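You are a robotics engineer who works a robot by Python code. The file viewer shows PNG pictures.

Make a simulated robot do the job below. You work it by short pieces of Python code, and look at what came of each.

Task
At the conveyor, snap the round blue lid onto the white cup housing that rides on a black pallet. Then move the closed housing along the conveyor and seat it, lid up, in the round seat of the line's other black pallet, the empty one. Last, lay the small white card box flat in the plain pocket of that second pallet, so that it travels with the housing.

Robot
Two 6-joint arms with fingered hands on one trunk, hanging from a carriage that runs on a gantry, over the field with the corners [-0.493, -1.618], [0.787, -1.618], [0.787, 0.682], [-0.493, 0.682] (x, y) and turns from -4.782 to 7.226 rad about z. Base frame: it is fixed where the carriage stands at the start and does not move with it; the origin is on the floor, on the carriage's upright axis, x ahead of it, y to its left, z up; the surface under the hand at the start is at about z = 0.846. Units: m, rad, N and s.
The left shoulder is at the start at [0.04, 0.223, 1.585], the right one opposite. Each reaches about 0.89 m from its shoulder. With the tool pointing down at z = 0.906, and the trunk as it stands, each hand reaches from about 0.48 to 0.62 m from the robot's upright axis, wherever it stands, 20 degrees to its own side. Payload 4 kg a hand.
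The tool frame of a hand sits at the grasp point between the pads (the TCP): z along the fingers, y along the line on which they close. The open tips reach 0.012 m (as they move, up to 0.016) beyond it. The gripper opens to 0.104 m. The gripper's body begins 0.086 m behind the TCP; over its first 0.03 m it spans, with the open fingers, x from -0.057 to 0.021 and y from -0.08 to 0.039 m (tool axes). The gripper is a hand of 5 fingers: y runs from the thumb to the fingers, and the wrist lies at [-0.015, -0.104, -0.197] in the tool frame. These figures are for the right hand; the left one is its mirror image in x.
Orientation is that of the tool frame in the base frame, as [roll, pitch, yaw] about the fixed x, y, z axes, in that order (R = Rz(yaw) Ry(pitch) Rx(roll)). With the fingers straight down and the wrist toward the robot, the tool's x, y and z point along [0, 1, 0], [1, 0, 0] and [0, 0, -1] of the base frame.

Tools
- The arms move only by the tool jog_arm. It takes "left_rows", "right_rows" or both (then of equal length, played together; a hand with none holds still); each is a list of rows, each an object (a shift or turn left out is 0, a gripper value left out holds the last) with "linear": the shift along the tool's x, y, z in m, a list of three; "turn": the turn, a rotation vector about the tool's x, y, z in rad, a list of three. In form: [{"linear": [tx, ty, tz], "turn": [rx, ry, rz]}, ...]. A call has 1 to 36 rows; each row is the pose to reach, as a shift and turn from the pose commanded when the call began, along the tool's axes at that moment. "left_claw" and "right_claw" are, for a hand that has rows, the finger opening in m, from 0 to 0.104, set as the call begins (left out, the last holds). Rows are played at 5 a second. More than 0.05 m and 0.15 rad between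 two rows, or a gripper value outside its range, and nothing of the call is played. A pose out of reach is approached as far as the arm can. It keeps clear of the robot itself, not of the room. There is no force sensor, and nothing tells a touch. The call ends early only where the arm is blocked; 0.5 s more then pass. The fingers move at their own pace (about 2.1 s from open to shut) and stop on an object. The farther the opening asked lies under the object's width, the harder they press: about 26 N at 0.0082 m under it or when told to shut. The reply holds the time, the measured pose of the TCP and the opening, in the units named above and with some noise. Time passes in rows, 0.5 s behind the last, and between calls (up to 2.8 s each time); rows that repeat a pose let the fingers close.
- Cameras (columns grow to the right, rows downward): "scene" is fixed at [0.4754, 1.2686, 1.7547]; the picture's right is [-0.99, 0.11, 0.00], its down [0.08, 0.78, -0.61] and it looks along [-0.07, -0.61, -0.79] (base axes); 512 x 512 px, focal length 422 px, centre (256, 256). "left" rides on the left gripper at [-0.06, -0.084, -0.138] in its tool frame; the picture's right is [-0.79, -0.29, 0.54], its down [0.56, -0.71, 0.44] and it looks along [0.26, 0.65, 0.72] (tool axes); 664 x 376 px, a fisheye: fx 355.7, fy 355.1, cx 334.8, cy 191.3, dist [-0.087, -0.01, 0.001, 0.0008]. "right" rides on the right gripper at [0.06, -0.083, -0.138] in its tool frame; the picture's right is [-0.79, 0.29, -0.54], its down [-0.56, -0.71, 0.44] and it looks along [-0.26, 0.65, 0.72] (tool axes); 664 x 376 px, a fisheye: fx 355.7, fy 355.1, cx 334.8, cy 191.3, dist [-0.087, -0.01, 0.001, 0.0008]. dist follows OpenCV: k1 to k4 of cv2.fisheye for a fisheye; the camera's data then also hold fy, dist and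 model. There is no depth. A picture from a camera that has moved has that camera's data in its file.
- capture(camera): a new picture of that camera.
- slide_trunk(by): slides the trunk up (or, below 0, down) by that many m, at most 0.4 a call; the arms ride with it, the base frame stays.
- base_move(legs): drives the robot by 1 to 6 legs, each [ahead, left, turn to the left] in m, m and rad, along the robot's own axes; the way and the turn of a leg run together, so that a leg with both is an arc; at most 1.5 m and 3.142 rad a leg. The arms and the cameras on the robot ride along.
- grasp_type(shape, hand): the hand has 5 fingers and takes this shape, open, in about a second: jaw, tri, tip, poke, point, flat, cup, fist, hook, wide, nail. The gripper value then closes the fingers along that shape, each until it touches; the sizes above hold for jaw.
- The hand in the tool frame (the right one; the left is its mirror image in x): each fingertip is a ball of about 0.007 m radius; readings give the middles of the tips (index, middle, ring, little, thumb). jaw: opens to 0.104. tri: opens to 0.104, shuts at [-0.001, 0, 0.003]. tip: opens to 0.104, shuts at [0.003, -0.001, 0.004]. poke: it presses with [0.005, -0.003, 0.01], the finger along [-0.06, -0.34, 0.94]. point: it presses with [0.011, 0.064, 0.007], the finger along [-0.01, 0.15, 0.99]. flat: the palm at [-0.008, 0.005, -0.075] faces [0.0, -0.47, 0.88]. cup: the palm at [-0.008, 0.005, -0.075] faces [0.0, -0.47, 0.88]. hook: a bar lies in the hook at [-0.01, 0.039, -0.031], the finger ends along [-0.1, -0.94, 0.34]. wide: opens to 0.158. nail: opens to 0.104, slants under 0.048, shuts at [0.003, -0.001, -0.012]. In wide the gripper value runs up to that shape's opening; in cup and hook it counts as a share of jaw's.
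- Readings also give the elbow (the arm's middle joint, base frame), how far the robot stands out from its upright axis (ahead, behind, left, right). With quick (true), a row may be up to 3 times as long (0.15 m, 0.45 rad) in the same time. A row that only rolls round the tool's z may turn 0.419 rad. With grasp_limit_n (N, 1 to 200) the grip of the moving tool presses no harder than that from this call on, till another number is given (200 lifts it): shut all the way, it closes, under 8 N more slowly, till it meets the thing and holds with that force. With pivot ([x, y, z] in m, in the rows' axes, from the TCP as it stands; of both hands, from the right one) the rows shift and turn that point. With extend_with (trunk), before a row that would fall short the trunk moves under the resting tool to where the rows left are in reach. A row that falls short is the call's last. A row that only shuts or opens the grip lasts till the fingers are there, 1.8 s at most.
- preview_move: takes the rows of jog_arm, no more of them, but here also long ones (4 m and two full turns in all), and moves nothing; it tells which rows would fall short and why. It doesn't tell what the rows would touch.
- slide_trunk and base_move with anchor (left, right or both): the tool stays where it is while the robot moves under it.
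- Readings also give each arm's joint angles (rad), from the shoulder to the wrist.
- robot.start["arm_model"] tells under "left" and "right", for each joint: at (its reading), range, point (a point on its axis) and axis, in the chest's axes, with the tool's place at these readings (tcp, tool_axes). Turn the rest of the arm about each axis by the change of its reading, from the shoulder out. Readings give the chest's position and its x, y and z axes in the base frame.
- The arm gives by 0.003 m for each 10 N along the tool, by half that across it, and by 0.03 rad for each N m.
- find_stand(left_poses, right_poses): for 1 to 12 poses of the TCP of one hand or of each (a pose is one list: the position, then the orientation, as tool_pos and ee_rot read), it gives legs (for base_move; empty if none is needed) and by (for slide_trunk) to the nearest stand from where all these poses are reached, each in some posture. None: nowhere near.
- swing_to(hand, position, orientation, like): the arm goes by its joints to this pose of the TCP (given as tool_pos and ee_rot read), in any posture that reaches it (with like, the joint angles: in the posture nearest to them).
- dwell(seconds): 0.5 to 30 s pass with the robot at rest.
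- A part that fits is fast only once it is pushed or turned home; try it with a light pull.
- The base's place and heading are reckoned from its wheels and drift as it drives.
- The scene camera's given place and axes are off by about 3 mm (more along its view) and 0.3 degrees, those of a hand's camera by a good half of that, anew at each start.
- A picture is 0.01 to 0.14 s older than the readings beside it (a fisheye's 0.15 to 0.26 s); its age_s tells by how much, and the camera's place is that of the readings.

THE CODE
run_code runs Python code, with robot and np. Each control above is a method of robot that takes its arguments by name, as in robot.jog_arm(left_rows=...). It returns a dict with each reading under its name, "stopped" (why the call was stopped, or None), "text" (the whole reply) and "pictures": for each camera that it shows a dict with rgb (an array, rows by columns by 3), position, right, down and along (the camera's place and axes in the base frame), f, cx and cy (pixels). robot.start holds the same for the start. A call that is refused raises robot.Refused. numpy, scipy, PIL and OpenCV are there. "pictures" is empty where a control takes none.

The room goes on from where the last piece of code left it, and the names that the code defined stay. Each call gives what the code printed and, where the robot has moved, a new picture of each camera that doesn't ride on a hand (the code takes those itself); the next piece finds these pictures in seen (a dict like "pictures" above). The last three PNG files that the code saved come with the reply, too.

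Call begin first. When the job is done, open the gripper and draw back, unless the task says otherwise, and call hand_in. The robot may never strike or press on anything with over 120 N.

Request:
begin()

```text
The code runs in /workdir/runs/start0.
time_s: 0.0
left_tool_pos: [0.2457, 0.3764, 1.0212]
left_ee_rot: [3.142, 0.0, 1.57]
left_grip_width: 0.1034
left_shape: jaw
left_fingertips: [[-0.0108, 0.0579, 0.003], [0.0096, 0.0585, 0.0041], [0.031, 0.0591, -0.0002], [0.0552, 0.0546, -0.0185], [0.0006, -0.0586, 0.0027]]
left_joint angles: [-0.766, 0.473, 0.0, 2.005, 0.131, -0.579, 0.358]
left_elbow: [-0.1518, 0.3797, 1.3411]
right_tool_pos: [0.6168, 0.0746, 1.0228]
right_ee_rot: [3.14, 0.001, 1.571]
right_grip_width: 0.1034
right_shape: jaw
right_fingertips: [[0.0113, 0.0582, 0.0028], [-0.0098, 0.059, 0.0047], [-0.0309, 0.0593, 0.0], [-0.0543, 0.0549, -0.018], [0.0002, -0.0587, 0.0015]]
right_joint angles: [0.75, -0.37, 0.0, 0.428, 2.498, 0.644, -2.56]
right_elbow: [0.28, -0.0987, 1.3715]
trunk travel left (down, up): [-0.758, 0.042]
robot x, y, heading: [-0.0, 0.0, 0.003]
stands out: [0.694, 0.225, 0.449, 0.295]
chest position: [-0.001, -0.0001, 1.5856]
chest axes: [[1.0, 0.0, 0.0], [0.0, 1.0, 0.0], [0.0, 0.0, 1.0]]
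at 0 s; pictures: scene
```

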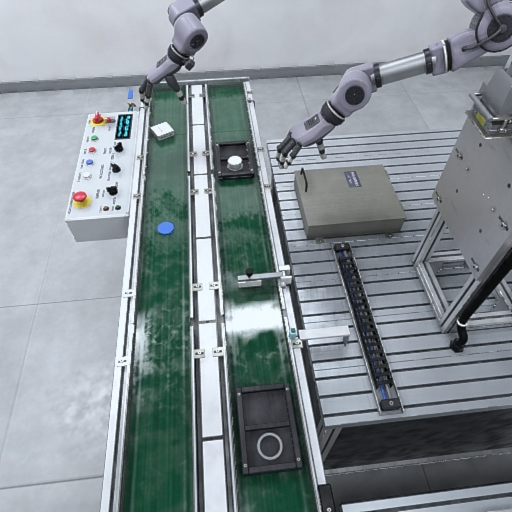

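```python
import json, cv2
from PIL import Image
print({k:v for k,v in robot.start.items() if k not in('pictures',)})
p=robot.start['pictures']['scene']
print({k:v for k,v in p.items() if k!='rgb'})
def save(im,name,s=1):
    I=Image.fromarray(im)
    if s!=1: I=I.resize((int(I.width*s),int(I.height*s)),Image.LANCZOS)
    I.save(name)
save(p['rgb'],'scene.png',3)
for c in('left','right'):
    r=robot.capture(camera=c)
    print(r.keys())
    q=r['pictures'][c]
    print({k:v for k,v in q.items() if k!='rgb'})
    save(q['rgb'],c+'.png',2)
```

```text
{'stopped': None, 'text': 'time_s: 0.0\nleft_tool_pos: [0.2457, 0.3764, 1.0212]\nleft_ee_rot: [3.142, 0.0, 1.57]\nleft_grip_width: 0.1034\nleft_shape: jaw\nleft_fingertips: [[-0.0108, 0.0579, 0.003], [0.0096, 0.0585, 0.0041], [0.031, 0.0591, -0.0002], [0.0552, 0.0546, -0.0185], [0.0006, -0.0586, 0.0027]]\nleft_joint angles: [-0.766, 0.473, 0.0, 2.005, 0.131, -0.579, 0.358]\nleft_elbow: [-0.1518, 0.3797, 1.3411]\nright_tool_pos: [0.6168, 0.0746, 1.0228]\nright_ee_rot: [3.14, 0.001, 1.571]\nright_grip_width: 0.1034\nright_shape: jaw\nright_fingertips: [[0.0113, 0.0582, 0.0028], [-0.0098, 0.059, 0.0047], [-0.0309, 0.0593, 0.0], [-0.0543, 0.0549, -0.018], [0.0002, -0.0587, 0.0015]]\nright_joint angles: [0.75, -0.37, 0.0, 0.428, 2.498, 0.644, -2.56]\nright_elbow: [0.28, -0.0987, 1.3715]\ntrunk travel left (down, up): [-0.758, 0.042]\nrobot x, y, heading: [-0.0, 0.0, 0.003]\nstands out: [0.694, 0.225, 0.449, 0.295]\nchest position: [-0.001, -0.0001, 1.5856]\nchest axes: [[1.0, 0.0, 0.0], [0.0, 1.0, 0.0], [0.0, 0.0, 1.0]]', 'time_s': 0.0, 'left_tool_pos': [0.2457, 0.3764, 1.0212], 'left_ee_rot': [3.142, 0.0, 1.57], 'left_grip_width': 0.1034, 'left_shape': 'jaw', 'left_fingertips': [[-0.0108, 0.0579, 0.003], [0.0096, 0.0585, 0.0041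], [0.031, 0.0591, -0.0002], [0.0552, 0.0546, -0.0185], [0.0006, -0.0586, 0.0027]], 'left_joint angles': [-0.766, 0.473, 0.0, 2.005, 0.131, -0.579, 0.358], 'left_elbow': [-0.1518, 0.3797, 1.3411], 'right_tool_pos': [0.6168, 0.0746, 1.0228], 'right_ee_rot': [3.14, 0.001, 1.571], 'right_grip_width': 0.1034, 'right_shape': 'jaw', 'right_fingertips': [[0.0113, 0.0582, 0.0028], [-0.0098, 0.059, 0.0047], [-0.0309, 0.0593, 0.0], [-0.0543, 0.0549, -0.018], [0.0002, -0.0587, 0.0015]], 'right_joint angles': [0.75, -0.37, 0.0, 0.428, 2.498, 0.644, -2.56], 'right_elbow': [0.28, -0.0987, 1.3715], 'trunk travel left (down, up)': [-0.758, 0.042], 'robot x, y, heading': [-0.0, 0.0, 0.003], 'stands out': [0.694, 0.225, 0.449, 0.295], 'chest position': [-0.001, -0.0001, 1.5856], 'chest axes': [[1.0, 0.0, 0.0], [0.0, 1.0, 0.0], [0.0, 0.0, 1.0]], 'arm_model': {'left': {'at': [-0.76672, 0.47281, 0.0, 2.00486, 0.13142, -0.57858, 0.35762], 'range': [[-1.15192, 2.96706], [-0.40143, 2.56563], [0.0, 0.0], [0.03491, 2.51327], [-2.86234, 2.86234], [-2.00713, 2.00713], [-3.00197, 3.00197]], 'point': [[0.04, 0.1523, 0.0], [0.04, 0.223, 0.0], [-0.0238, 0.27, -0.0662], [-0.1507, 0.3797, -0.2416], [-0.0683, 0.3733, -0.3036], [0.141, 0.3917, -0.366], [0.1741, 0.3917, -0.4099]], 'axis': [[0.0, -1.0, 0.0], [0.7202, 0.0, -0.6938], [0.0, 0.0, 0.0], [-0.3159, -0.8903, -0.328], [-0.9132, 0.1915, 0.3597], [-0.2795, -0.9368, -0.2107], [-0.6023, 0.0002, 0.7983]], 'slides': [False, False, False, False, False, False, False], 'tcp': [0.2456, 0.3766, -0.5632], 'tool_axes': [[0.0001, 1.0, -0.0002], [1.0, -0.0001, 0.0006], [0.0006, -0.0002, -1.0]]}, 'right': {'at': [0.75119, -0.37071, 0.0, 0.42708, 2.49757, 0.64333, -2.5597], 'range': [[-1.15192, 2.96706], [-0.40143, 2.56563], [0.0, 0.0], [0.03491, 2.51327], [-2.86234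, 2.86234], [-2.00713, 2.00713], [-3.00197, 3.00197]], 'point': [[0.04, -0.1524, 0.0], [0.04, -0.223, 0.0], [0.1057, -0.1856, -0.0703], [0.281, -0.0983, -0.2138], [0.356, -0.0612, -0.2744], [0.5138, 0.0603, -0.366], [0.5469, 0.0603, -0.4099]], 'axis': [[0.0, -1.0, 0.0], [-0.7309, 0.0, -0.6825], [0.0, 0.0, 0.0], [0.2472, -0.9321, -0.2648], [0.8818, 0.3297, -0.3373], [-0.4389, 0.8355, -0.3307], [0.6019, 0.0001, -0.7986]], 'slides': [False, False, False, False, False, False, False], 'tcp': [0.6182, 0.0753, -0.5632], 'tool_axes': [[0.0, 1.0, 0.0001], [1.0, 0.0, 0.0001], [0.0001, 0.0001, -1.0]]}}}
{'position': array([0.4754, 1.2686, 1.7547]), 'right': array([-0.9942,  0.1077,  0.    ]), 'down': array([ 0.0849,  0.7839, -0.615 ]), 'along': array([-0.0663, -0.6114, -0.7885]), 'f': 422.4, 'cx': 256.0, 'cy': 256.0, 'age_s': 0.094}
dict_keys(['stopped', 'text', 'taken', 'pictures'])
{'position': array([0.1611, 0.317 , 1.1604]), 'right': array([-0.2884, -0.7889, -0.5426]), 'down': array([-0.7049,  0.5584, -0.4372]), 'along': array([ 0.648 ,  0.2564, -0.7173]), 'f': 355.7, 'cx': 334.8, 'cy': 191.3, 'fy': 355.1, 'dist': array([-0.087 , -0.01  ,  0.001 ,  0.0008]), 'model': 'fisheye', 'age_s': 0.207}
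dict_keys(['stopped', 'text', 'taken', 'pictures'])
{'position': array([0.5352, 0.1366, 1.1616]), 'right': array([ 0.288 , -0.7896,  0.5419]), 'down': array([-0.7063, -0.5573, -0.4366]), 'along': array([ 0.6468, -0.2571, -0.7181]), 'f': 355.7, 'cx': 334.8, 'cy': 191.3, 'fy': 355.1, 'dist': array([-0.087 , -0.01  ,  0.001 ,  0.0008]), 'model': 'fisheye', 'age_s': 0.175}
at 0 s; pictures: scene.png, left.png, right.png
```

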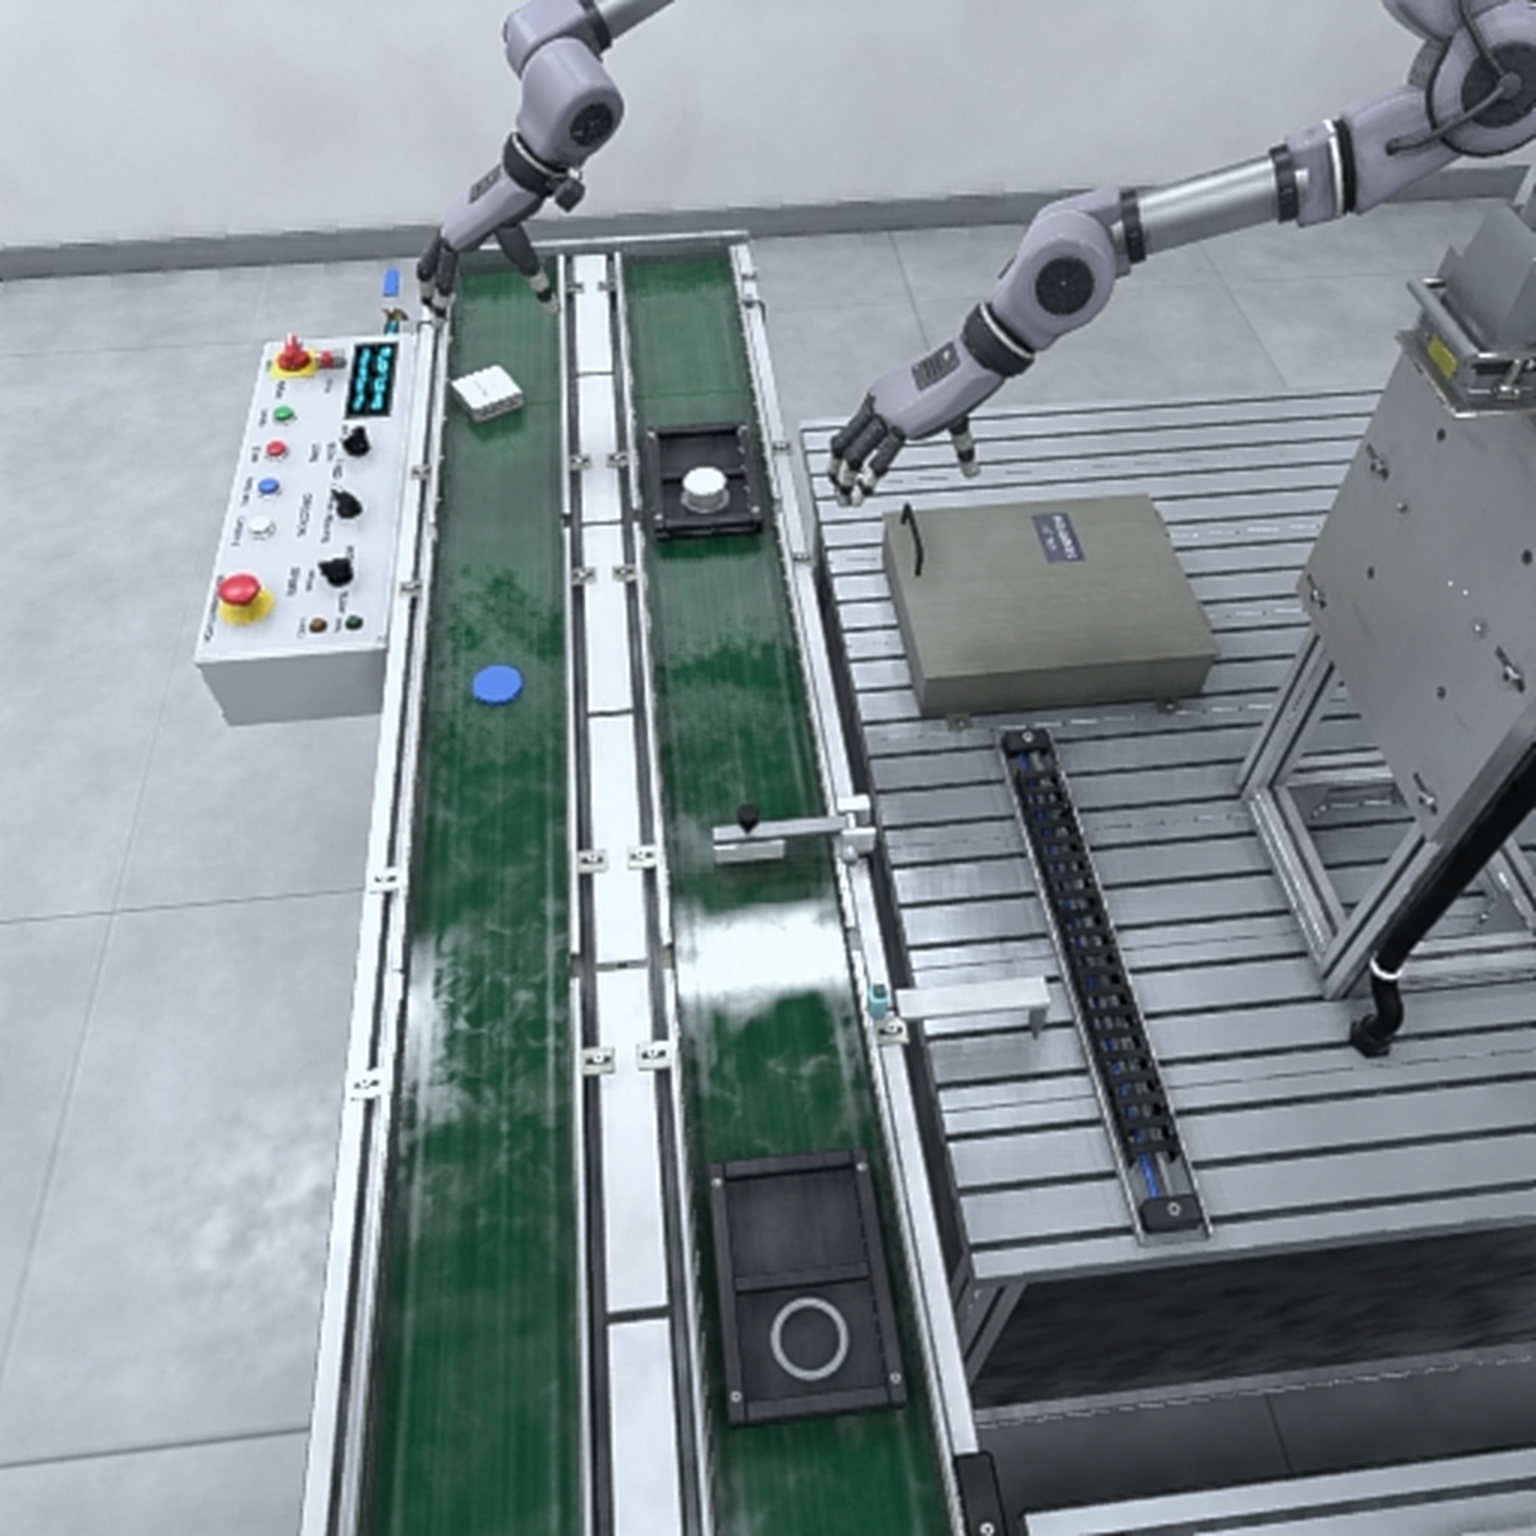

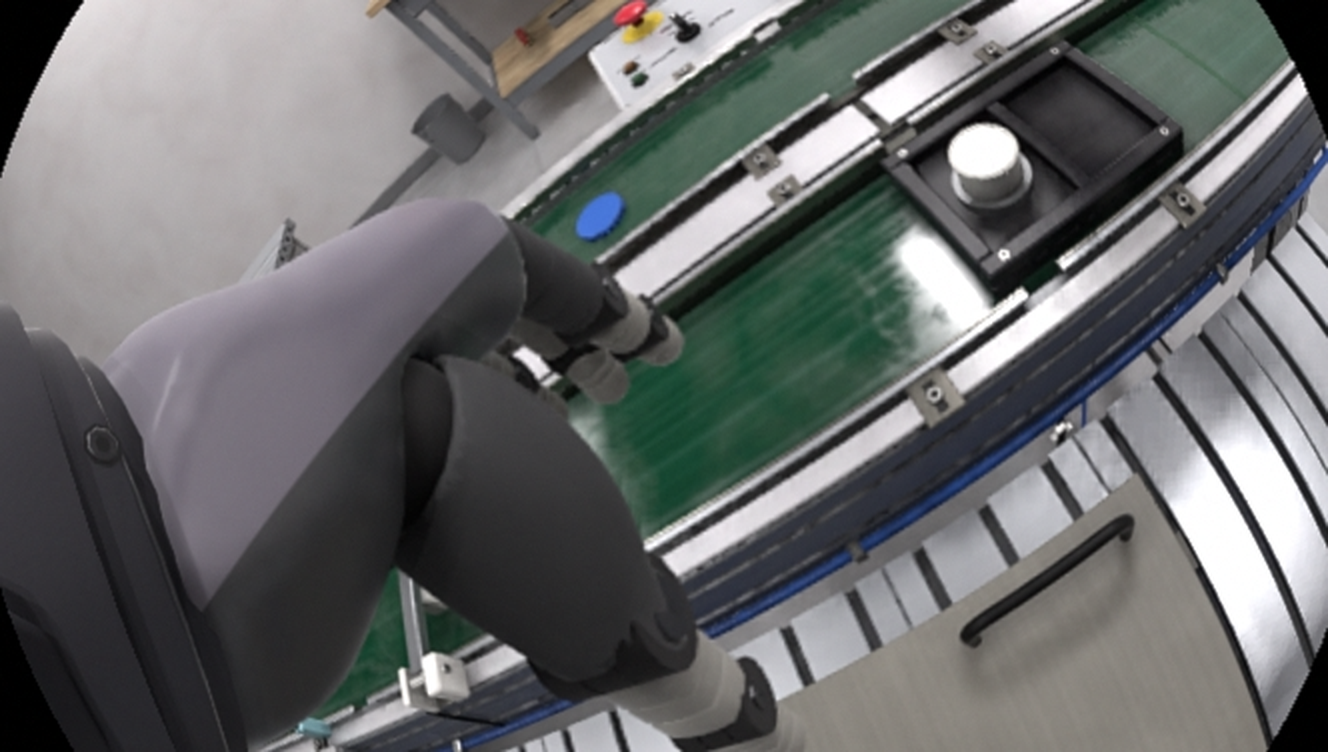

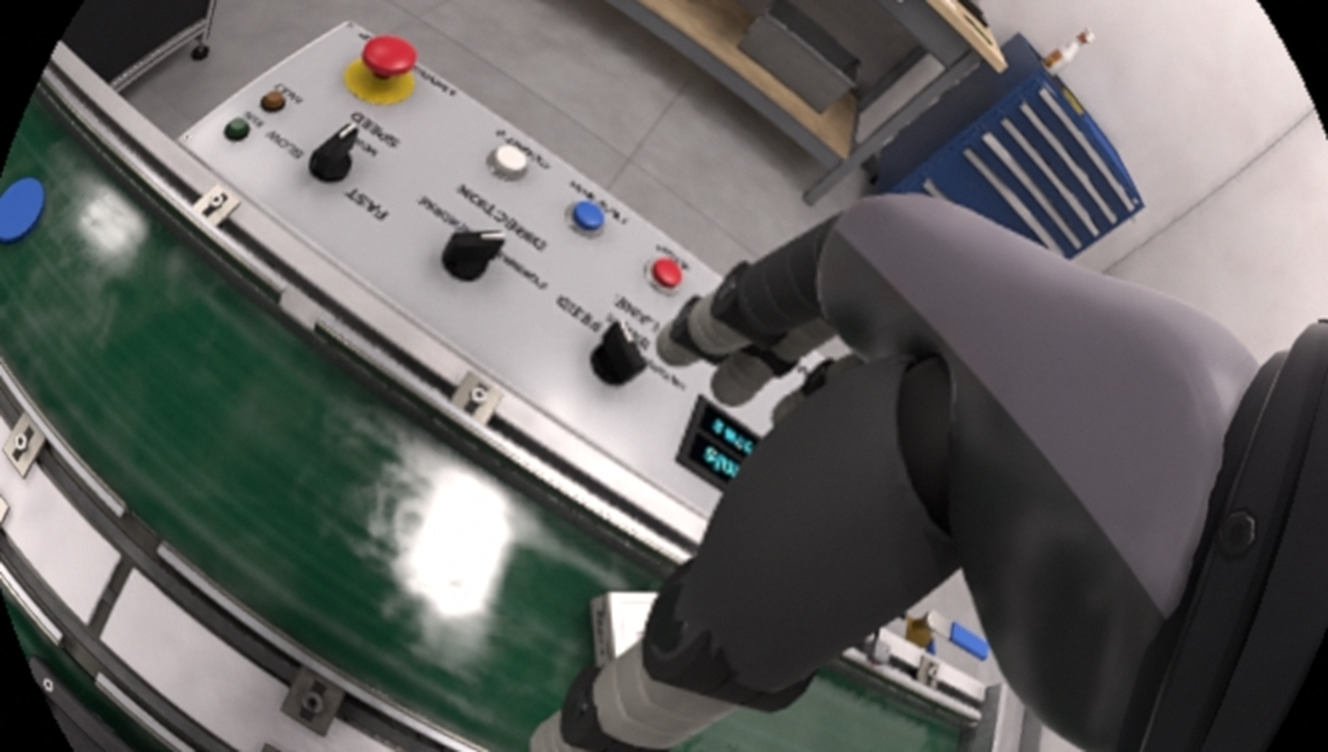

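```python
from scipy.spatial.transform import Rotation as Rot
np.set_printoptions(precision=4,suppress=True)
def ray(p,u,v):
    if p.get('model')=='fisheye':
        x=(u-p['cx'])/p['f']; y=(v-p['cy'])/p['fy']
        td=np.hypot(x,y); k=p['dist']; t=td
        for _ in range(30):
            f=t*(1+k[0]*t**2+k[1]*t**4+k[2]*t**6+k[3]*t**8)-td
            df=1+3*k[0]*t**2+5*k[1]*t**4+7*k[2]*t**6+9*k[3]*t**8
            t-=f/df
        s=np.sin(t)/max(td,1e-9)
        d=x*s*p['right']+y*s*p['down']+np.cos(t)*p['along']
    else:
        d=(u-p['cx'])/p['f']*p['right']+(v-p['cy'])/p['f']*p['down']+p['along']
    return d/np.linalg.norm(d)
def onz(p,u,v,z):
    d=ray(p,u,v); o=p['position']; return o+d*(z-o[2])/d[2]
def proj(p,X):
    X=np.asarray(X,float); D=X-p['position']
    x=D@p['right']; y=D@p['down']; z=D@p['along']
    if p.get('model')=='fisheye':
        r=np.hypot(x,y); t=np.arctan2(r,z); k=p['dist']
        td=t*(1+k[0]*t**2+k[1]*t**4+k[2]*t**6+k[3]*t**8)
        s=td/np.maximum(r,1e-9)
        return np.stack([p['cx']+p['f']*x*s,p['cy']+p['fy']*y*s],-1)
    return np.stack([p['cx']+p['f']*x/z,p['cy']+p['f']*y/z],-1)
def tri(obs):
    A=np.zeros((3,3));b=np.zeros(3)
    for p,u,v in obs:
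        d=ray(p,u,v);M=np.eye(3)-np.outer(d,d);A+=M;b+=M@p['position']
    X=np.linalg.solve(A,b)
    return X,[np.linalg.norm(np.cross(X-p['position'],ray(p,u,v))) for p,u,v in obs]
def cap(c): return robot.capture(camera=c)['pictures'][c]
def crop(p,u,v,w,name,s=8,h=None):
    h=h or w
    im=p['rgb']; u0=max(0,int(u-w));v0=max(0,int(v-h))
    c=im[v0:int(v+h),u0:int(u+w)]
    Image.fromarray(c).resize((c.shape[1]*s,c.shape[0]*s),Image.BICUBIC).save(name); print(name,'origin',u0,v0,'scale',s)
def ortho(p,x0,x1,y0,y1,z,res=0.0005):
    # picture rows: x decreasing downward, columns: y decreasing rightward
    xs=np.arange(x1,x0,-res); ys=np.arange(y1,y0,-res)
    X,Y=np.meshgrid(xs,ys,indexing='ij'); P=np.stack([X,Y,np.full_like(X,z)],-1)
    uv=proj(p,P).astype(np.float32)
    return cv2.remap(p['rgb'],uv[...,0],uv[...,1],cv2.INTER_CUBIC)
S0=robot.start['pictures']['scene']; L0=cap('left'); R0=cap('right')
for n,(u,v) in dict(lid=(497,684),box=(487,388),cup=(705,482),seat=(809,1338),pocket=(795,1225),p2a=(717,1182),p2b=(862,1166),p2c=(895,1377),p2d=(736,1396),stop=(748,820)).items():
    print(n,[onz(S0,u/3-.33,v/3-.33,z) for z in(0.846,0.87,0.9)])
print('lid',tri([(S0,497/3-.33,684/3-.33),(L0,600/2-.25,216/2-.25)]))
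print('cup',tri([(S0,705/3-.33,482/3-.33),(L0,984/2-.25,150/2-.25)]))
crop(S0,235,160,30,'a.png',14); crop(L0,505,80,90,'b.png',7,70); crop(S0,163,130,25,'c.png',14)
```

```text
lid [array([0.6473, 0.4331, 0.846 ]), array([0.6428, 0.4551, 0.87  ]), array([0.6371, 0.4827, 0.9   ])]
box [array([ 0.6702, -0.0427,  0.846 ]), array([ 0.6651, -0.0081,  0.87  ]), array([0.6587, 0.0352, 0.9   ])]
cup [array([0.426 , 0.1567, 0.846 ]), array([0.4273, 0.1861, 0.87  ]), array([0.4289, 0.2228, 0.9   ])]
seat [array([0.4246, 1.0501, 0.846 ]), array([0.4259, 1.0559, 0.87  ]), array([0.4276, 1.0631, 0.9   ])]
pocket [array([0.4249, 0.9743, 0.846 ]), array([0.4262, 0.982 , 0.87  ]), array([0.4279, 0.9917, 0.9   ])]
p2a [array([0.4774, 0.9375, 0.846 ]), array([0.4773, 0.9463, 0.87  ]), array([0.4773, 0.9572, 0.9   ])]
p2b [array([0.371 , 0.9371, 0.846 ]), array([0.3738, 0.9459, 0.87  ]), array([0.3773, 0.9568, 0.9   ])]
p2c [array([0.3711, 1.0803, 0.846 ]), array([0.3738, 1.0852, 0.87  ]), array([0.3773, 1.0915, 0.9   ])]
p2d [array([0.4767, 1.0804, 0.846 ]), array([0.4767, 1.0854, 0.87  ]), array([0.4766, 1.0916, 0.9   ])]
stop [array([0.4235, 0.6187, 0.846 ]), array([0.4249, 0.6359, 0.87  ]), array([0.4266, 0.6573, 0.9   ])]
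lid (array([0.6471, 0.4315, 0.8426]), [np.float64(0.001305177222628821), np.float64(0.0013051772226287898)])
cup (array([0.4272, 0.1928, 0.8745]), [np.float64(0.0008003247553583655), np.float64(0.0008003247553582135)])
a.png origin 205 130 scale 14
b.png origin 415 10 scale 7
c.png origin 138 105 scale 14
at 0 s; pictures: a.png, b.png, c.png
```

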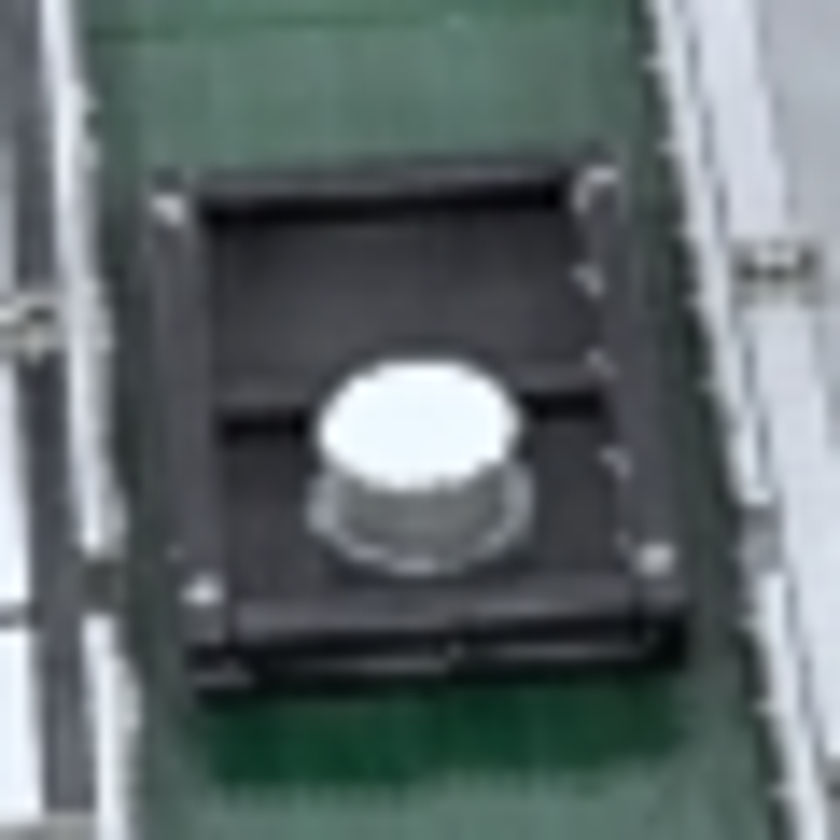

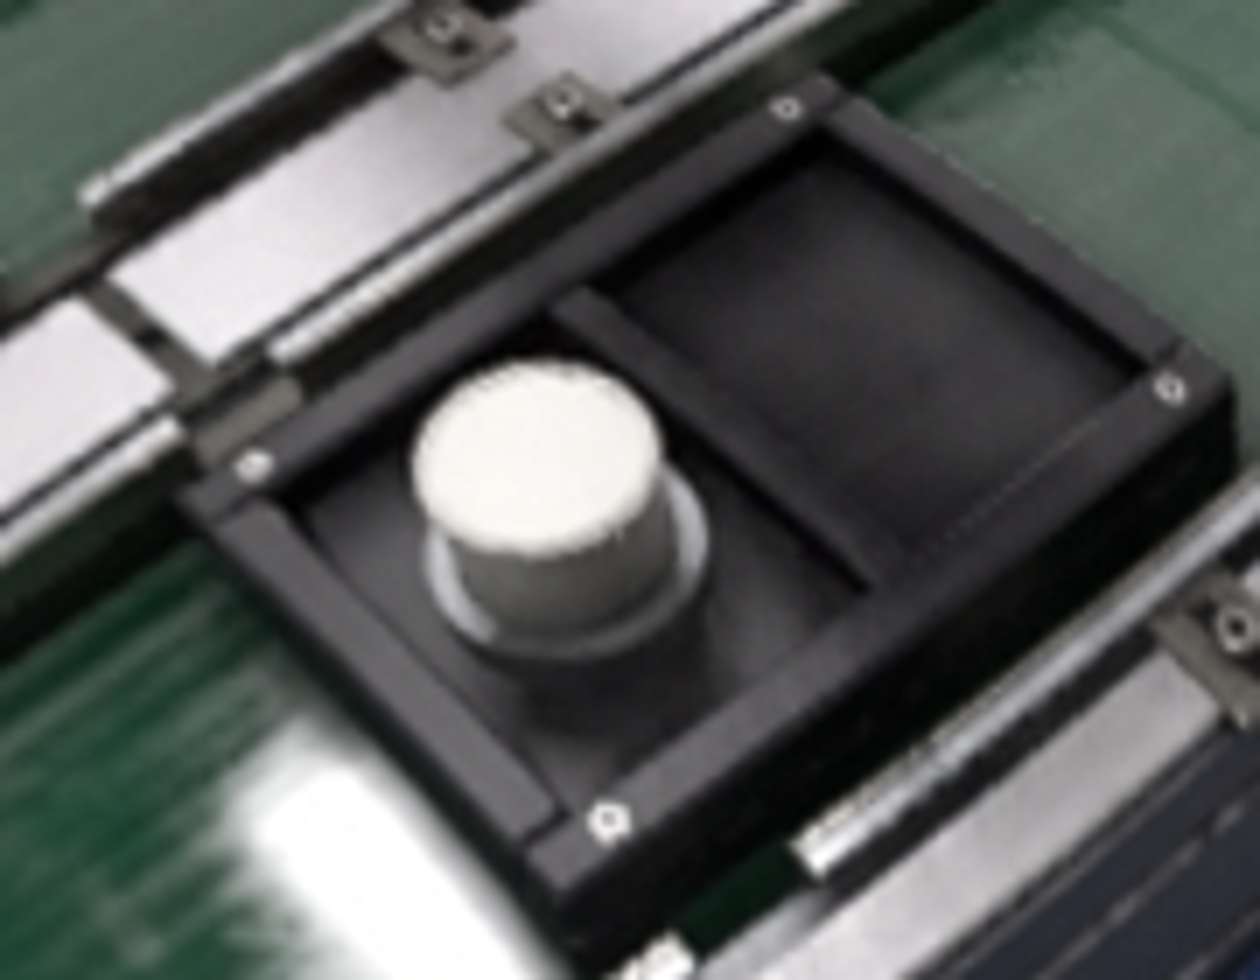

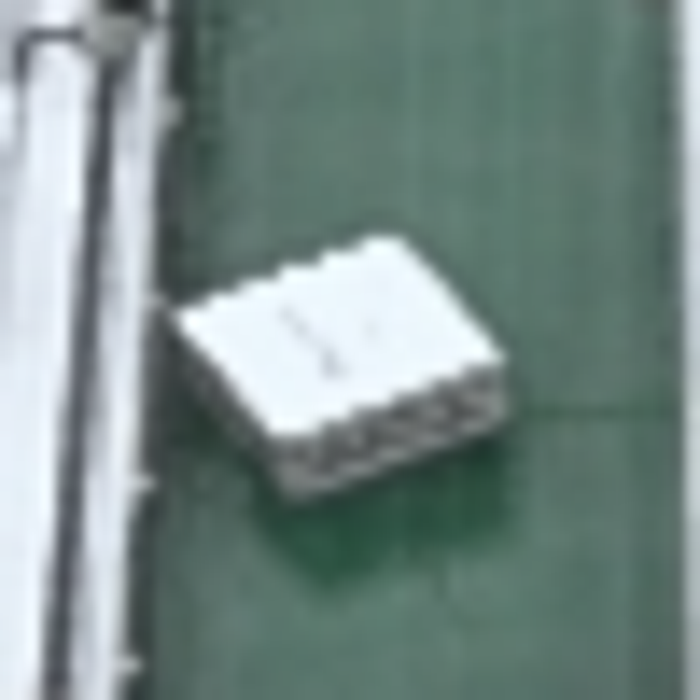

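```python
def s3(u,v): return (S0,u/3-.33,v/3-.33)
def l2(u,v): return (L0,u/2-.25,v/2-.25)
def r2(u,v): return (R0,u/2-.25,v/2-.25)
def lb(u,v): return (L0,415+(u+.5)/7-.5,10+(v+.5)/7-.5)
def sa(u,v): return (S0,205+(u+.5)/14-.5,130+(v+.5)/14-.5)
for a,b in [((168,207),(787,107)),((203,593),(254,464)),((655,557),(609,820)),((597,185),(1170,388))]:
    print('screw',tri([sa(*a),lb(*b)]))
print('handle',tri([s3(907,507),l2(1127,521)]),tri([s3(920,562),l2(968,627)]))
print('clamp',tri([s3(800,558),l2(935,394)]))
print('stopper block',tri([s3(855,803),l2(447,675)]))
print('estop',tri([s3(238,590),r2(390,52)]))
for z in (0.7,0.75):
  print(z,[onz(*s3(*q),z) for q in [(1245,790),(1330,995),(975,1280),(800,425),(1375,1045)]])
for z in (1.0,1.1,1.2,1.3,1.4):
  print(z,[onz(*s3(*q),z) for q in [(1400,335),(1455,415),(1410,285),(1490,215),(1300,590),(1430,830),(1535,160)]])
for i in range(4): print(cap('left')['position'],cap('left')['along'])
save(S0['rgb'][0:380,380:512],'a.png',4)
```

```text
screw (array([0.4812, 0.0803, 0.8568]), [np.float64(0.00035336067144446133), np.float64(0.0003533606714444766)])
screw (array([0.48  , 0.2255, 0.8592]), [np.float64(0.0010892069852783718), np.float64(0.0010892069852783913)])
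screw (array([0.3756, 0.2243, 0.8578]), [np.float64(0.002567834854716982), np.float64(0.0025678348547169124)])
screw (array([0.3765, 0.078 , 0.8528]), [np.float64(0.0005361139762041941), np.float64(0.000536113976204332)])
handle (array([0.218 , 0.2603, 0.8773]), [np.float64(0.0031491496569260088), np.float64(0.00314914965692595)]) (array([0.2199, 0.3404, 0.8749]), [np.float64(0.001716784177889481), np.float64(0.0017167841778894808)])
clamp (array([0.3354, 0.2999, 0.8526]), [np.float64(0.0032941303260692226), np.float64(0.0032941303260692503)])
stopper block (array([0.3296, 0.6311, 0.8732]), [np.float64(0.002031664153119758), np.float64(0.002031664153119765)])
estop (array([0.898 , 0.3068, 0.8727]), [np.float64(0.0026521234051634524), np.float64(0.0026521234051635144)])
0.7 [array([-0.1035,  0.5318,  0.7   ]), array([-0.1015,  0.7708,  0.7   ]), array([0.2783, 0.9859, 0.7   ]), array([ 0.2825, -0.1255,  0.7   ]), array([-0.1229,  0.8237,  0.7   ])]
0.75 [array([-0.076 ,  0.5667,  0.75  ]), array([-0.0742,  0.7944,  0.75  ]), array([0.2877, 0.9993, 0.75  ]), array([ 0.2917, -0.0594,  0.75  ]), array([-0.0945,  0.8448,  0.75  ])]
1.0 [array([-0.2957,  0.1895,  1.    ]), array([-0.2934,  0.3238,  1.    ]), array([-0.3448,  0.1012,  1.    ]), array([-0.4964, -0.0281,  1.    ]), array([-0.0569,  0.5404,  1.    ]), array([-0.0604,  0.7912,  1.    ]), array([-0.6087, -0.1446,  1.    ])]
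1.1 [array([-0.1935,  0.3325,  1.1   ]), array([-0.1915,  0.449 ,  1.1   ]), array([-0.2361,  0.2559,  1.1   ]), array([-0.3676,  0.1437,  1.1   ]), array([0.0136, 0.6369, 1.1   ]), array([0.0106, 0.8545, 1.1   ]), array([-0.465 ,  0.0427,  1.1   ])]
1.2 [array([-0.0914,  0.4755,  1.2   ]), array([-0.0897,  0.5741,  1.2   ]), array([-0.1274,  0.4106,  1.2   ]), array([-0.2388,  0.3155,  1.2   ]), array([0.0841, 0.7334, 1.2   ]), array([0.0816, 0.9177, 1.2   ]), array([-0.3214,  0.2299,  1.2   ])]
1.3 [array([0.0108, 0.6185, 1.3   ]), array([0.0122, 0.6993, 1.3   ]), array([-0.0187,  0.5653,  1.3   ]), array([-0.1101,  0.4873,  1.3   ]), array([0.1547, 0.8299, 1.3   ]), array([0.1526, 0.981 , 1.3   ]), array([-0.1778,  0.4172,  1.3   ])]
1.4 [array([0.113 , 0.7615, 1.4   ]), array([0.1141, 0.8245, 1.4   ]), array([0.0899, 0.72  , 1.4   ]), array([0.0187, 0.6592, 1.4   ]), array([0.2252, 0.9264, 1.4   ]), array([0.2236, 1.0442, 1.4   ]), array([-0.0341,  0.6044,  1.4   ])]
[0.1611 0.317  1.1604] [ 0.648   0.2564 -0.7173]
[0.1611 0.317  1.1604] [ 0.648   0.2564 -0.7173]
[0.1611 0.317  1.1604] [ 0.648   0.2564 -0.7173]
[0.1611 0.317  1.1604] [ 0.648   0.2564 -0.7173]
at 0 s; pictures: a.png
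```

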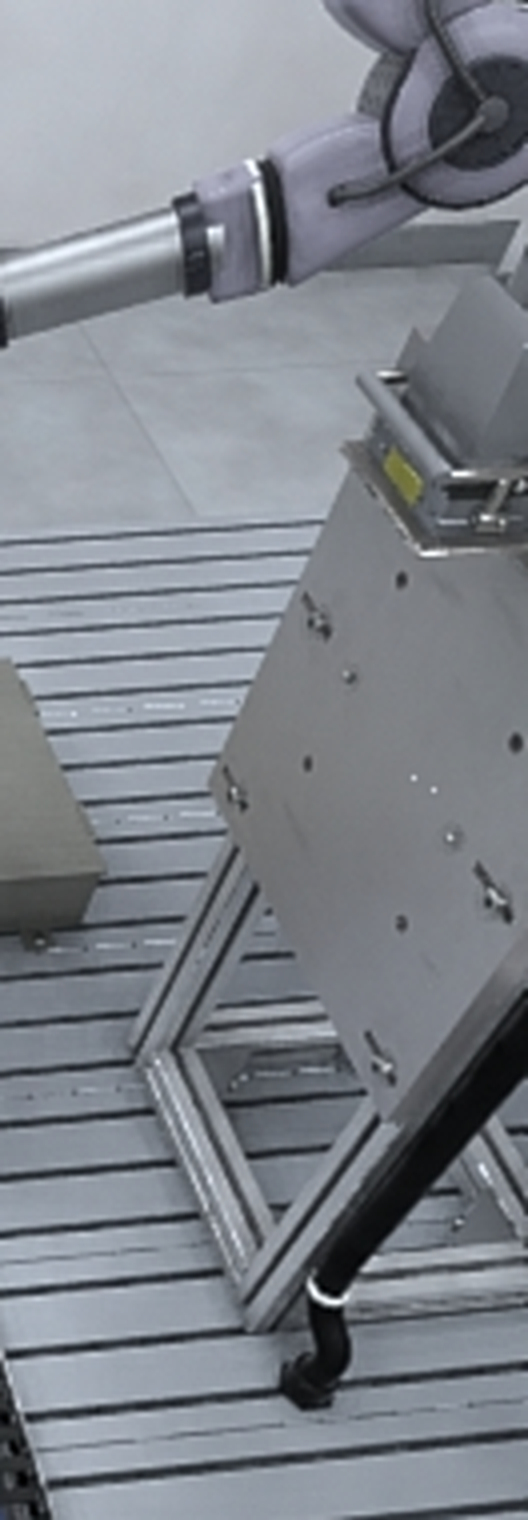

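```python
from scipy.optimize import least_squares
AM=robot.start['arm_model']
def fk(h,q,pts=False):
    m=AM[h]; R=np.eye(3); t=np.zeros(3); P=[]
    for i in range(7):
        p=np.array(m['point'][i]); P.append(R@p+t)
        a=np.array(m['axis'][i])
        if np.linalg.norm(a)<.5: continue
        Ri=Rot.from_rotvec(a/np.linalg.norm(a)*(q[i]-m['at'][i])).as_matrix()
        t=R@(p-Ri@p)+t; R=R@Ri
    out=(R@np.array(m['tcp'])+t, R@np.array(m['tool_axes']).T)
    return out+(np.array(P),) if pts else out
IDX=[0,1,3,4,5,6]
def ik(h,p,R,q0):
    rg=np.array(AM[h]['range'])[IDX]
    def f(x):
        q=np.zeros(7);q[IDX]=x;a,B=fk(h,q)
        return np.r_[a-p,0.3*Rot.from_matrix(B@R.T).as_rotvec()]
    s=least_squares(f,np.clip(np.array(q0)[IDX],rg[:,0]+1e-4,rg[:,1]-1e-4),bounds=(rg[:,0],rg[:,1]),max_nfev=60)
    q=np.zeros(7);q[IDX]=s.x
    return q,np.linalg.norm(s.fun),np.min(np.minimum(s.x-rg[:,0],rg[:,1]-s.x)),np.linalg.svd(s.jac)[1][-1]
def Rd(yaw=0,tilt=0):
    # fingers down; yaw: direction thumb->fingers in base; tilt>0: fingers lean forward
    return Rot.from_euler('z',yaw).as_matrix()@Rot.from_euler('y',-tilt).as_matrix()@np.array([[0,1,0],[1,0,0],[0,0,-1.]])
import time;t0=time.time()
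for dz in (-0.73,-0.63,-0.55):
  print('dz',dz)
  for x in (0.25,0.35,0.45,0.55,0.65):
    s=''
    for y in (0.0,0.1,0.2,0.3,0.4,0.5):
        q,e,m,sv=ik('left',np.array([x,y,dz]),Rd(0),AM['left']['at'])
        s+=' | %.2f %.3f'%(m,sv) if e<1e-4 else ' |    --     '
    print(x,s)
print(time.time()-t0)
```

```text
dz -0.73
0.25  | 0.03 0.032 | 0.14 0.012 | 0.24 0.031 | 0.47 0.052 | 0.70 0.047 | 0.81 0.032
0.35  | 0.03 0.031 | 0.11 0.021 | 0.26 0.043 | 0.46 0.062 | 0.67 0.056 | 0.86 0.037
0.45  | 0.09 0.020 | 0.16 0.019 | 0.28 0.037 | 0.45 0.057 | 0.64 0.044 |    --     
0.55  |    --      |    --      |    --      |    --      |    --      |    --     
0.65  |    --      |    --      |    --      |    --      |    --      |    --     
dz -0.63
0.25  |    --      |    --      | 0.16 0.096 | 0.50 0.107 | 0.51 0.084 | 0.52 0.050
0.35  |    --      |    --      | 0.19 0.102 | 0.49 0.113 | 0.77 0.098 | 0.84 0.069
0.45  |    --      | 0.02 0.076 | 0.23 0.100 | 0.47 0.112 | 0.70 0.099 | 0.89 0.074
0.55  |    --      | 0.10 0.065 | 0.27 0.086 | 0.46 0.100 | 0.64 0.079 | 0.50 0.025
0.65  |    --      |    --      |    --      |    --      |    --      |    --     
dz -0.55
0.25  |    --      |    --      | 0.06 0.119 | 0.39 0.115 | 0.35 0.084 | 0.26 0.030
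0.35  |    --      |    --      | 0.12 0.122 | 0.52 0.124 | 0.62 0.118 | 0.67 0.078
0.45  |    --      |    --      | 0.18 0.125 | 0.49 0.132 | 0.79 0.123 | 1.02 0.096
0.55  |    --      | 0.03 0.101 | 0.24 0.121 | 0.47 0.131 | 0.69 0.118 | 0.87 0.085
0.65  | 0.00 0.025 | 0.12 0.066 | 0.28 0.086 | 0.45 0.085 | 0.62 0.055 |    --     
4.312148094177246
at 0 s; pictures: none, as the robot has not moved
```

```python
ST=dict(robot.start)
def meas(h,r=None):
    r=r or ST
    return np.array(r[h+'_tool_pos']),Rot.from_euler('xyz',r[h+'_ee_rot']).as_matrix()
CMD={h:meas(h) for h in('left','right')}
def upd(r):
    ST.update({k:v for k,v in r.items() if k!='pictures'})
    if r.get('stopped'): print('STOPPED:',r['stopped'])
    return r
def sync():
    for h in CMD: CMD[h]=meas(h)
def mkrows(h,wps,step=0.03,rstep=0.1,hold=0):
    p0,R0_=CMD[h]; pc,Rc=p0,R0_; rows=[]
    for p,R in wps:
        p=np.array(p,float); R=Rc if R is None else R
        rv=Rot.from_matrix(Rc.T@R).as_rotvec()
        n=max(1,int(np.ceil(max(np.linalg.norm(p-pc)/step,np.linalg.norm(rv)/rstep)-1e-6)))
        for i in range(1,n+1):
            pi=pc+(p-pc)*i/n; Ri=Rc@Rot.from_rotvec(rv*i/n).as_matrix()
            rows.append(dict(linear=(R0_.T@(pi-p0)).tolist(),turn=Rot.from_matrix(R0_.T@Ri).as_rotvec().tolist()))
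        pc,Rc=p,R
    rows+=[rows[-1]]*hold
    return rows,(pc,Rc)
def show(h):
    p,R=meas(h); pc,Rc=CMD[h]
    print(h,'pos',p,'err mm',((p-pc)*1000).round(1),'rot err',Rot.from_matrix(R@Rc.T).as_rotvec().round(3),'grip',ST[h+'_grip_width'],'q',ST[h+'_joint angles'],'elbow',ST[h+'_elbow'],'chest',ST['chest position'])
def path(h,wps,step=0.03,rstep=0.1,hold=1,claw=None,quiet=False,**kw):
    rows,end=mkrows(h,wps,step,rstep,hold)
    a={h+'_rows':rows}
    if claw is not None: a[h+'_claw']=claw
    r=upd(robot.jog_arm(**a,**kw)); CMD[h]=end
    if not quiet or r.get('stopped'): show(h)
    if r.get('stopped') or np.linalg.norm(meas(h)[0]-end[0])>0.008:
        print(r['text']); CMD[h]=meas(h); raise RuntimeError('move fell short')
    return r
def goto(h,p,R=None,**kw): return path(h,[(p,R)],**kw)
def prev(h,wps):
    rows,_=mkrows(h,wps,0.05,0.15); r=robot.preview_move(**{h+'_rows':rows}); print(r['text'])
prev('right',[([0.55,-0.13,1.02],Rd(0))])
r=goto('right',[0.55,-0.13,1.02],Rd(0))
print(r['text'], r['pictures'].keys())
R1=cap('right'); save(R1['rgb'],'right.png',2)
```

```text
right hand would fall short: row 1, 2, 3, 4, 5 (row 1: the arm would meet the robot's body; short by 0.043 m and 0.0 rad; no clear posture reaches the last pose from here; it does with the tool turned by [0.262, 0.0, 0.0] rad about the base axes; with extend_with the robot looks for a place from which the rows are in reach)
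right fingertips at the last pose, as now bent (base frame): [[0.609, -0.118, 1.016], [0.61, -0.139, 1.015], [0.61, -0.16, 1.019], [0.606, -0.184, 1.037], [0.492, -0.129, 1.017]]
right pos [0.6169 0.0746 1.0229] err mm [ 66.9 204.6   2.9] rot err [-0.001 -0.002  0.   ] grip 0.1034 q [0.75, -0.37, 0.0, 0.428, 2.498, 0.644, -2.56] elbow [0.28, -0.0987, 1.3715] chest [-0.001, -0.0001, 1.5856]
time_s: 0.3
left_tool_pos: [0.2457, 0.3764, 1.0212]
left_ee_rot: [3.142, 0.0, 1.57]
left_grip_width: 0.1034
left_shape: jaw
left_fingertips: [[-0.0108, 0.0579, 0.003], [0.0096, 0.0585, 0.0041], [0.031, 0.0591, -0.0002], [0.0552, 0.0546, -0.0185], [0.0006, -0.0586, 0.0027]]
left_joint angles: [-0.766, 0.473, 0.0, 2.005, 0.131, -0.578, 0.358]
left_elbow: [-0.1518, 0.3797, 1.3411]
right_tool_pos: [0.6169, 0.0746, 1.0229]
right_ee_rot: [3.14, 0.001, 1.571]
right_grip_width: 0.1034
right_shape: jaw
right_fingertips: [[0.0113, 0.0582, 0.0028], [-0.0098, 0.059, 0.0047], [-0.0309, 0.0593, 0.0], [-0.0543, 0.0549, -0.018], [0.0002, -0.0587, 0.0015]]
right_joint angles: [0.75, -0.37, 0.0, 0.428, 2.498, 0.644, -2.56]
right_elbow: [0.28, -0.0987, 1.3715]
right hand out of reach, approached as far as the arm can: row 1 (row 1: the arm would meet the robot's body; short by 0.027 m and 0.0 rad)
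right joints allow a turn about the tool's z of: [0.0, -0.175]
trunk travel left (down, up): [-0.758, 0.042]
robot x, y, heading: [-0.0, 0.0, 0.003]
stands out: [0.694, 0.225, 0.449, 0.295]
chest position: [-0.001, -0.0001, 1.5856]
chest axes: [[1.0, 0.0, 0.0], [0.0, 1.0, 0.0], [0.0, 0.0, 1.0]]
Traceback (most recent call last):
  File "code5", line 41, in <module>
    r=goto('right',[0.55,-0.13,1.02],Rd(0))
  File "code5", line 37, in goto
    def goto(h,p,R=None,**kw): return path(h,[(p,R)],**kw)
                                      ~~~~^^^^^^^^^^^^^^^^
  File "code5", line 35, in path
    print(r['text']); CMD[h]=meas(h); raise RuntimeError('move fell short')
                                      ^^^^^^^^^^^^^^^^^^^^^^^^^^^^^^^^^^^^^
RuntimeError: move fell short
at 0 s; pictures: scene
```

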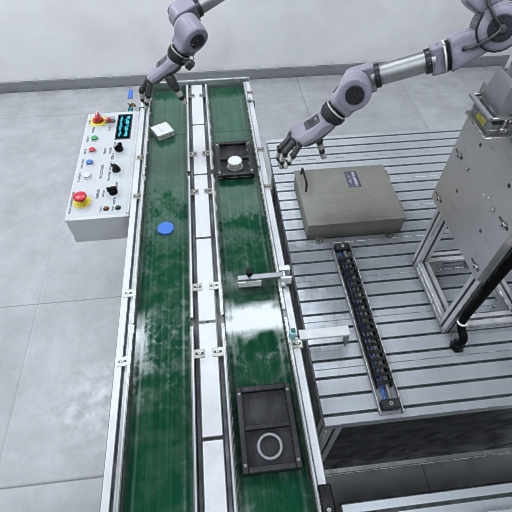

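```python
def chest():
    return np.array(ST['chest position']),np.array(ST['chest axes']).T
def ikb(h,p,R,q0=None):
    c,A=chest(); q0=ST[h+'_joint angles'] if q0 is None else q0
    return ik(h,A.T@(np.array(p)-c),A.T@R,q0)
def eul(R): return Rot.from_matrix(R).as_euler('xyz').tolist()
tp=np.array([0.5,-0.27,1.06])
q,e,m,sv=ikb('right',tp,Rd(0),[0,0.2,0,1.5,0,-0.6,0]); print(q,e,m,sv)
q0=np.array(ST['right_joint angles']);c,A=chest()
for s in np.linspace(0,1,11):
    p,R,P=fk('right',q0+(q-q0)*s,True); print(round(s,1),p+c,R[:,2],P[3]+c,P[5]+c)
```

```text
[ 0.0477 -0.0019  0.      1.6652 -0.0016 -1.0672 -0.0002] 2.5012440019470844e-12 0.39957800966461665 0.1351378588255627
0.0 [0.6169 0.0746 1.0218] [-0.0009 -0.0003 -1.    ] [ 0.2798 -0.0986  1.3714] [0.5127 0.0598 1.2191]
0.1 [0.6661 0.0353 1.0343] [ 0.259   0.0171 -0.9657] [ 0.2669 -0.1105  1.3517] [0.5134 0.026  1.1974]
0.2 [0.6982 0.0035 1.0557] [ 0.4723  0.0573 -0.8796] [ 0.2522 -0.1226  1.333 ] [ 0.5123 -0.0115  1.1791]
0.3 [ 0.7118 -0.0196  1.0774] [ 0.6112  0.129  -0.7809] [ 0.2357 -0.1347  1.3157] [ 0.5089 -0.052   1.1658]
0.4 [ 0.7082 -0.0364  1.0917] [ 0.6654  0.2217 -0.7128] [ 0.2177 -0.1471  1.2999] [ 0.5028 -0.0941  1.1587]
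0.5 [ 0.6906 -0.0524  1.0945] [ 0.6411  0.3072 -0.7033] [ 0.1982 -0.1595  1.2857] [ 0.4934 -0.1361  1.1586]
0.6 [ 0.6627 -0.0739  1.0862] [ 0.5549  0.3524 -0.7536] [ 0.1774 -0.1719  1.2733] [ 0.4805 -0.1763  1.1659]
0.7 [ 0.6277 -0.1062  1.0713] [ 0.4277  0.335  -0.8396] [ 0.1556 -0.1845  1.2627] [ 0.4642 -0.2128  1.1803]
0.8 [ 0.5882 -0.1512  1.0572] [ 0.2802  0.2548 -0.9255] [ 0.1329 -0.1971  1.2542] [ 0.4444 -0.2439  1.2013]
0.9 [ 0.5454 -0.2074  1.0515] [ 0.1317  0.1331 -0.9823] [ 0.1095 -0.2098  1.2477] [ 0.4215 -0.2683  1.2274]
1.0 [ 0.5  -0.27  1.06] [ 0.  0. -1.] [ 0.0856 -0.2224  1.2433] [ 0.3956 -0.285   1.2572]
at 0 s; pictures: none, as the robot has not moved
```

```python
r=upd(robot.swing_to(hand='right',position=tp.tolist(),orientation=eul(Rd(0)),like=q.tolist()))
CMD['right']=(tp,Rd(0)); show('right'); show('left')
R1=cap('right'); save(R1['rgb'],'right.png',2)
```

```text
right pos [ 0.4987 -0.271   1.0594] err mm [-1.3 -1.  -0.6] rot err [-0.003 -0.003  0.003] grip 0.1038 q [0.042, 0.0, 0.0, 1.672, 0.0, -1.065, -0.003] elbow [0.084, -0.2208, 1.2437] chest [-0.001, -0.0001, 1.586]
left pos [0.2457 0.3765 1.0212] err mm [0.  0.1 0. ] rot err [0. 0. 0.] grip 0.1034 q [-0.766, 0.471, 0.0, 2.004, 0.133, -0.578, 0.356] elbow [-0.1483, 0.3784, 1.3428] chest [-0.001, -0.0001, 1.586]
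at 4 s; pictures: scene, right.png
```

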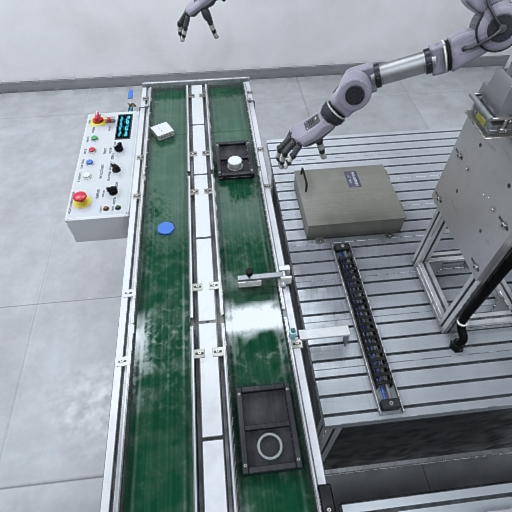

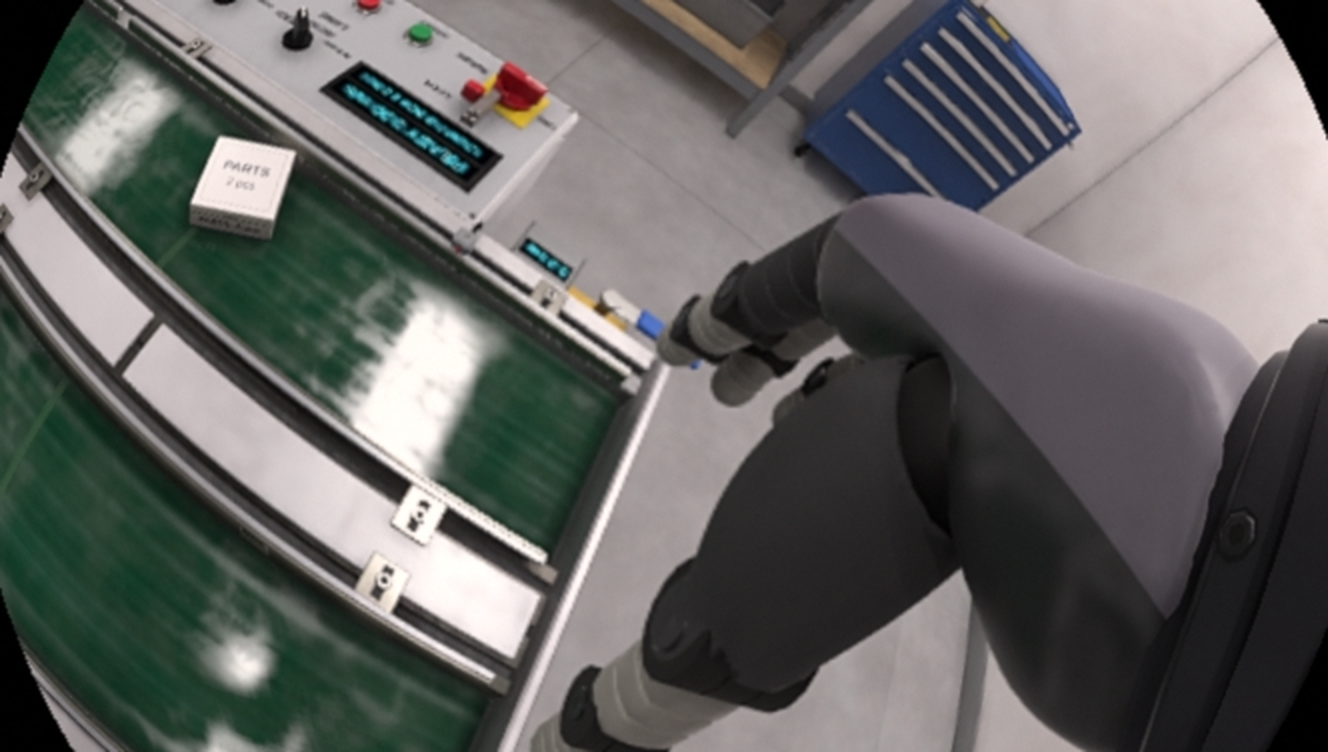

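```python
goto('left',[0.34,0.30,1.0],Rd(0),hold=2)
L1=cap('left'); save(L1['rgb'],'l1.png',2)
goto('left',[0.53,0.50,0.98],Rd(0),hold=2)
L2=cap('left'); save(L2['rgb'],'l2.png',2)
```

```text
left pos [0.3412 0.3004 1.0018] err mm [1.2 0.4 1.8] rot err [ 0.     0.    -0.001] grip 0.1037 q [-0.414, 0.106, 0.0, 1.878, 0.072, -0.817, 0.044] elbow [-0.0728, 0.2598, 1.262] chest [-0.001, -0.0002, 1.586]
left pos [0.5297 0.5027 0.9821] err mm [-0.3  2.7  2.1] rot err [ 0.     0.    -0.001] grip 0.1037 q [0.319, 0.442, 0.0, 0.934, 0.684, -0.696, -0.408] elbow [0.1659, 0.3709, 1.3026] chest [-0.0009, -0.0001, 1.586]
at 8 s; pictures: scene, l1.png, l2.png
```

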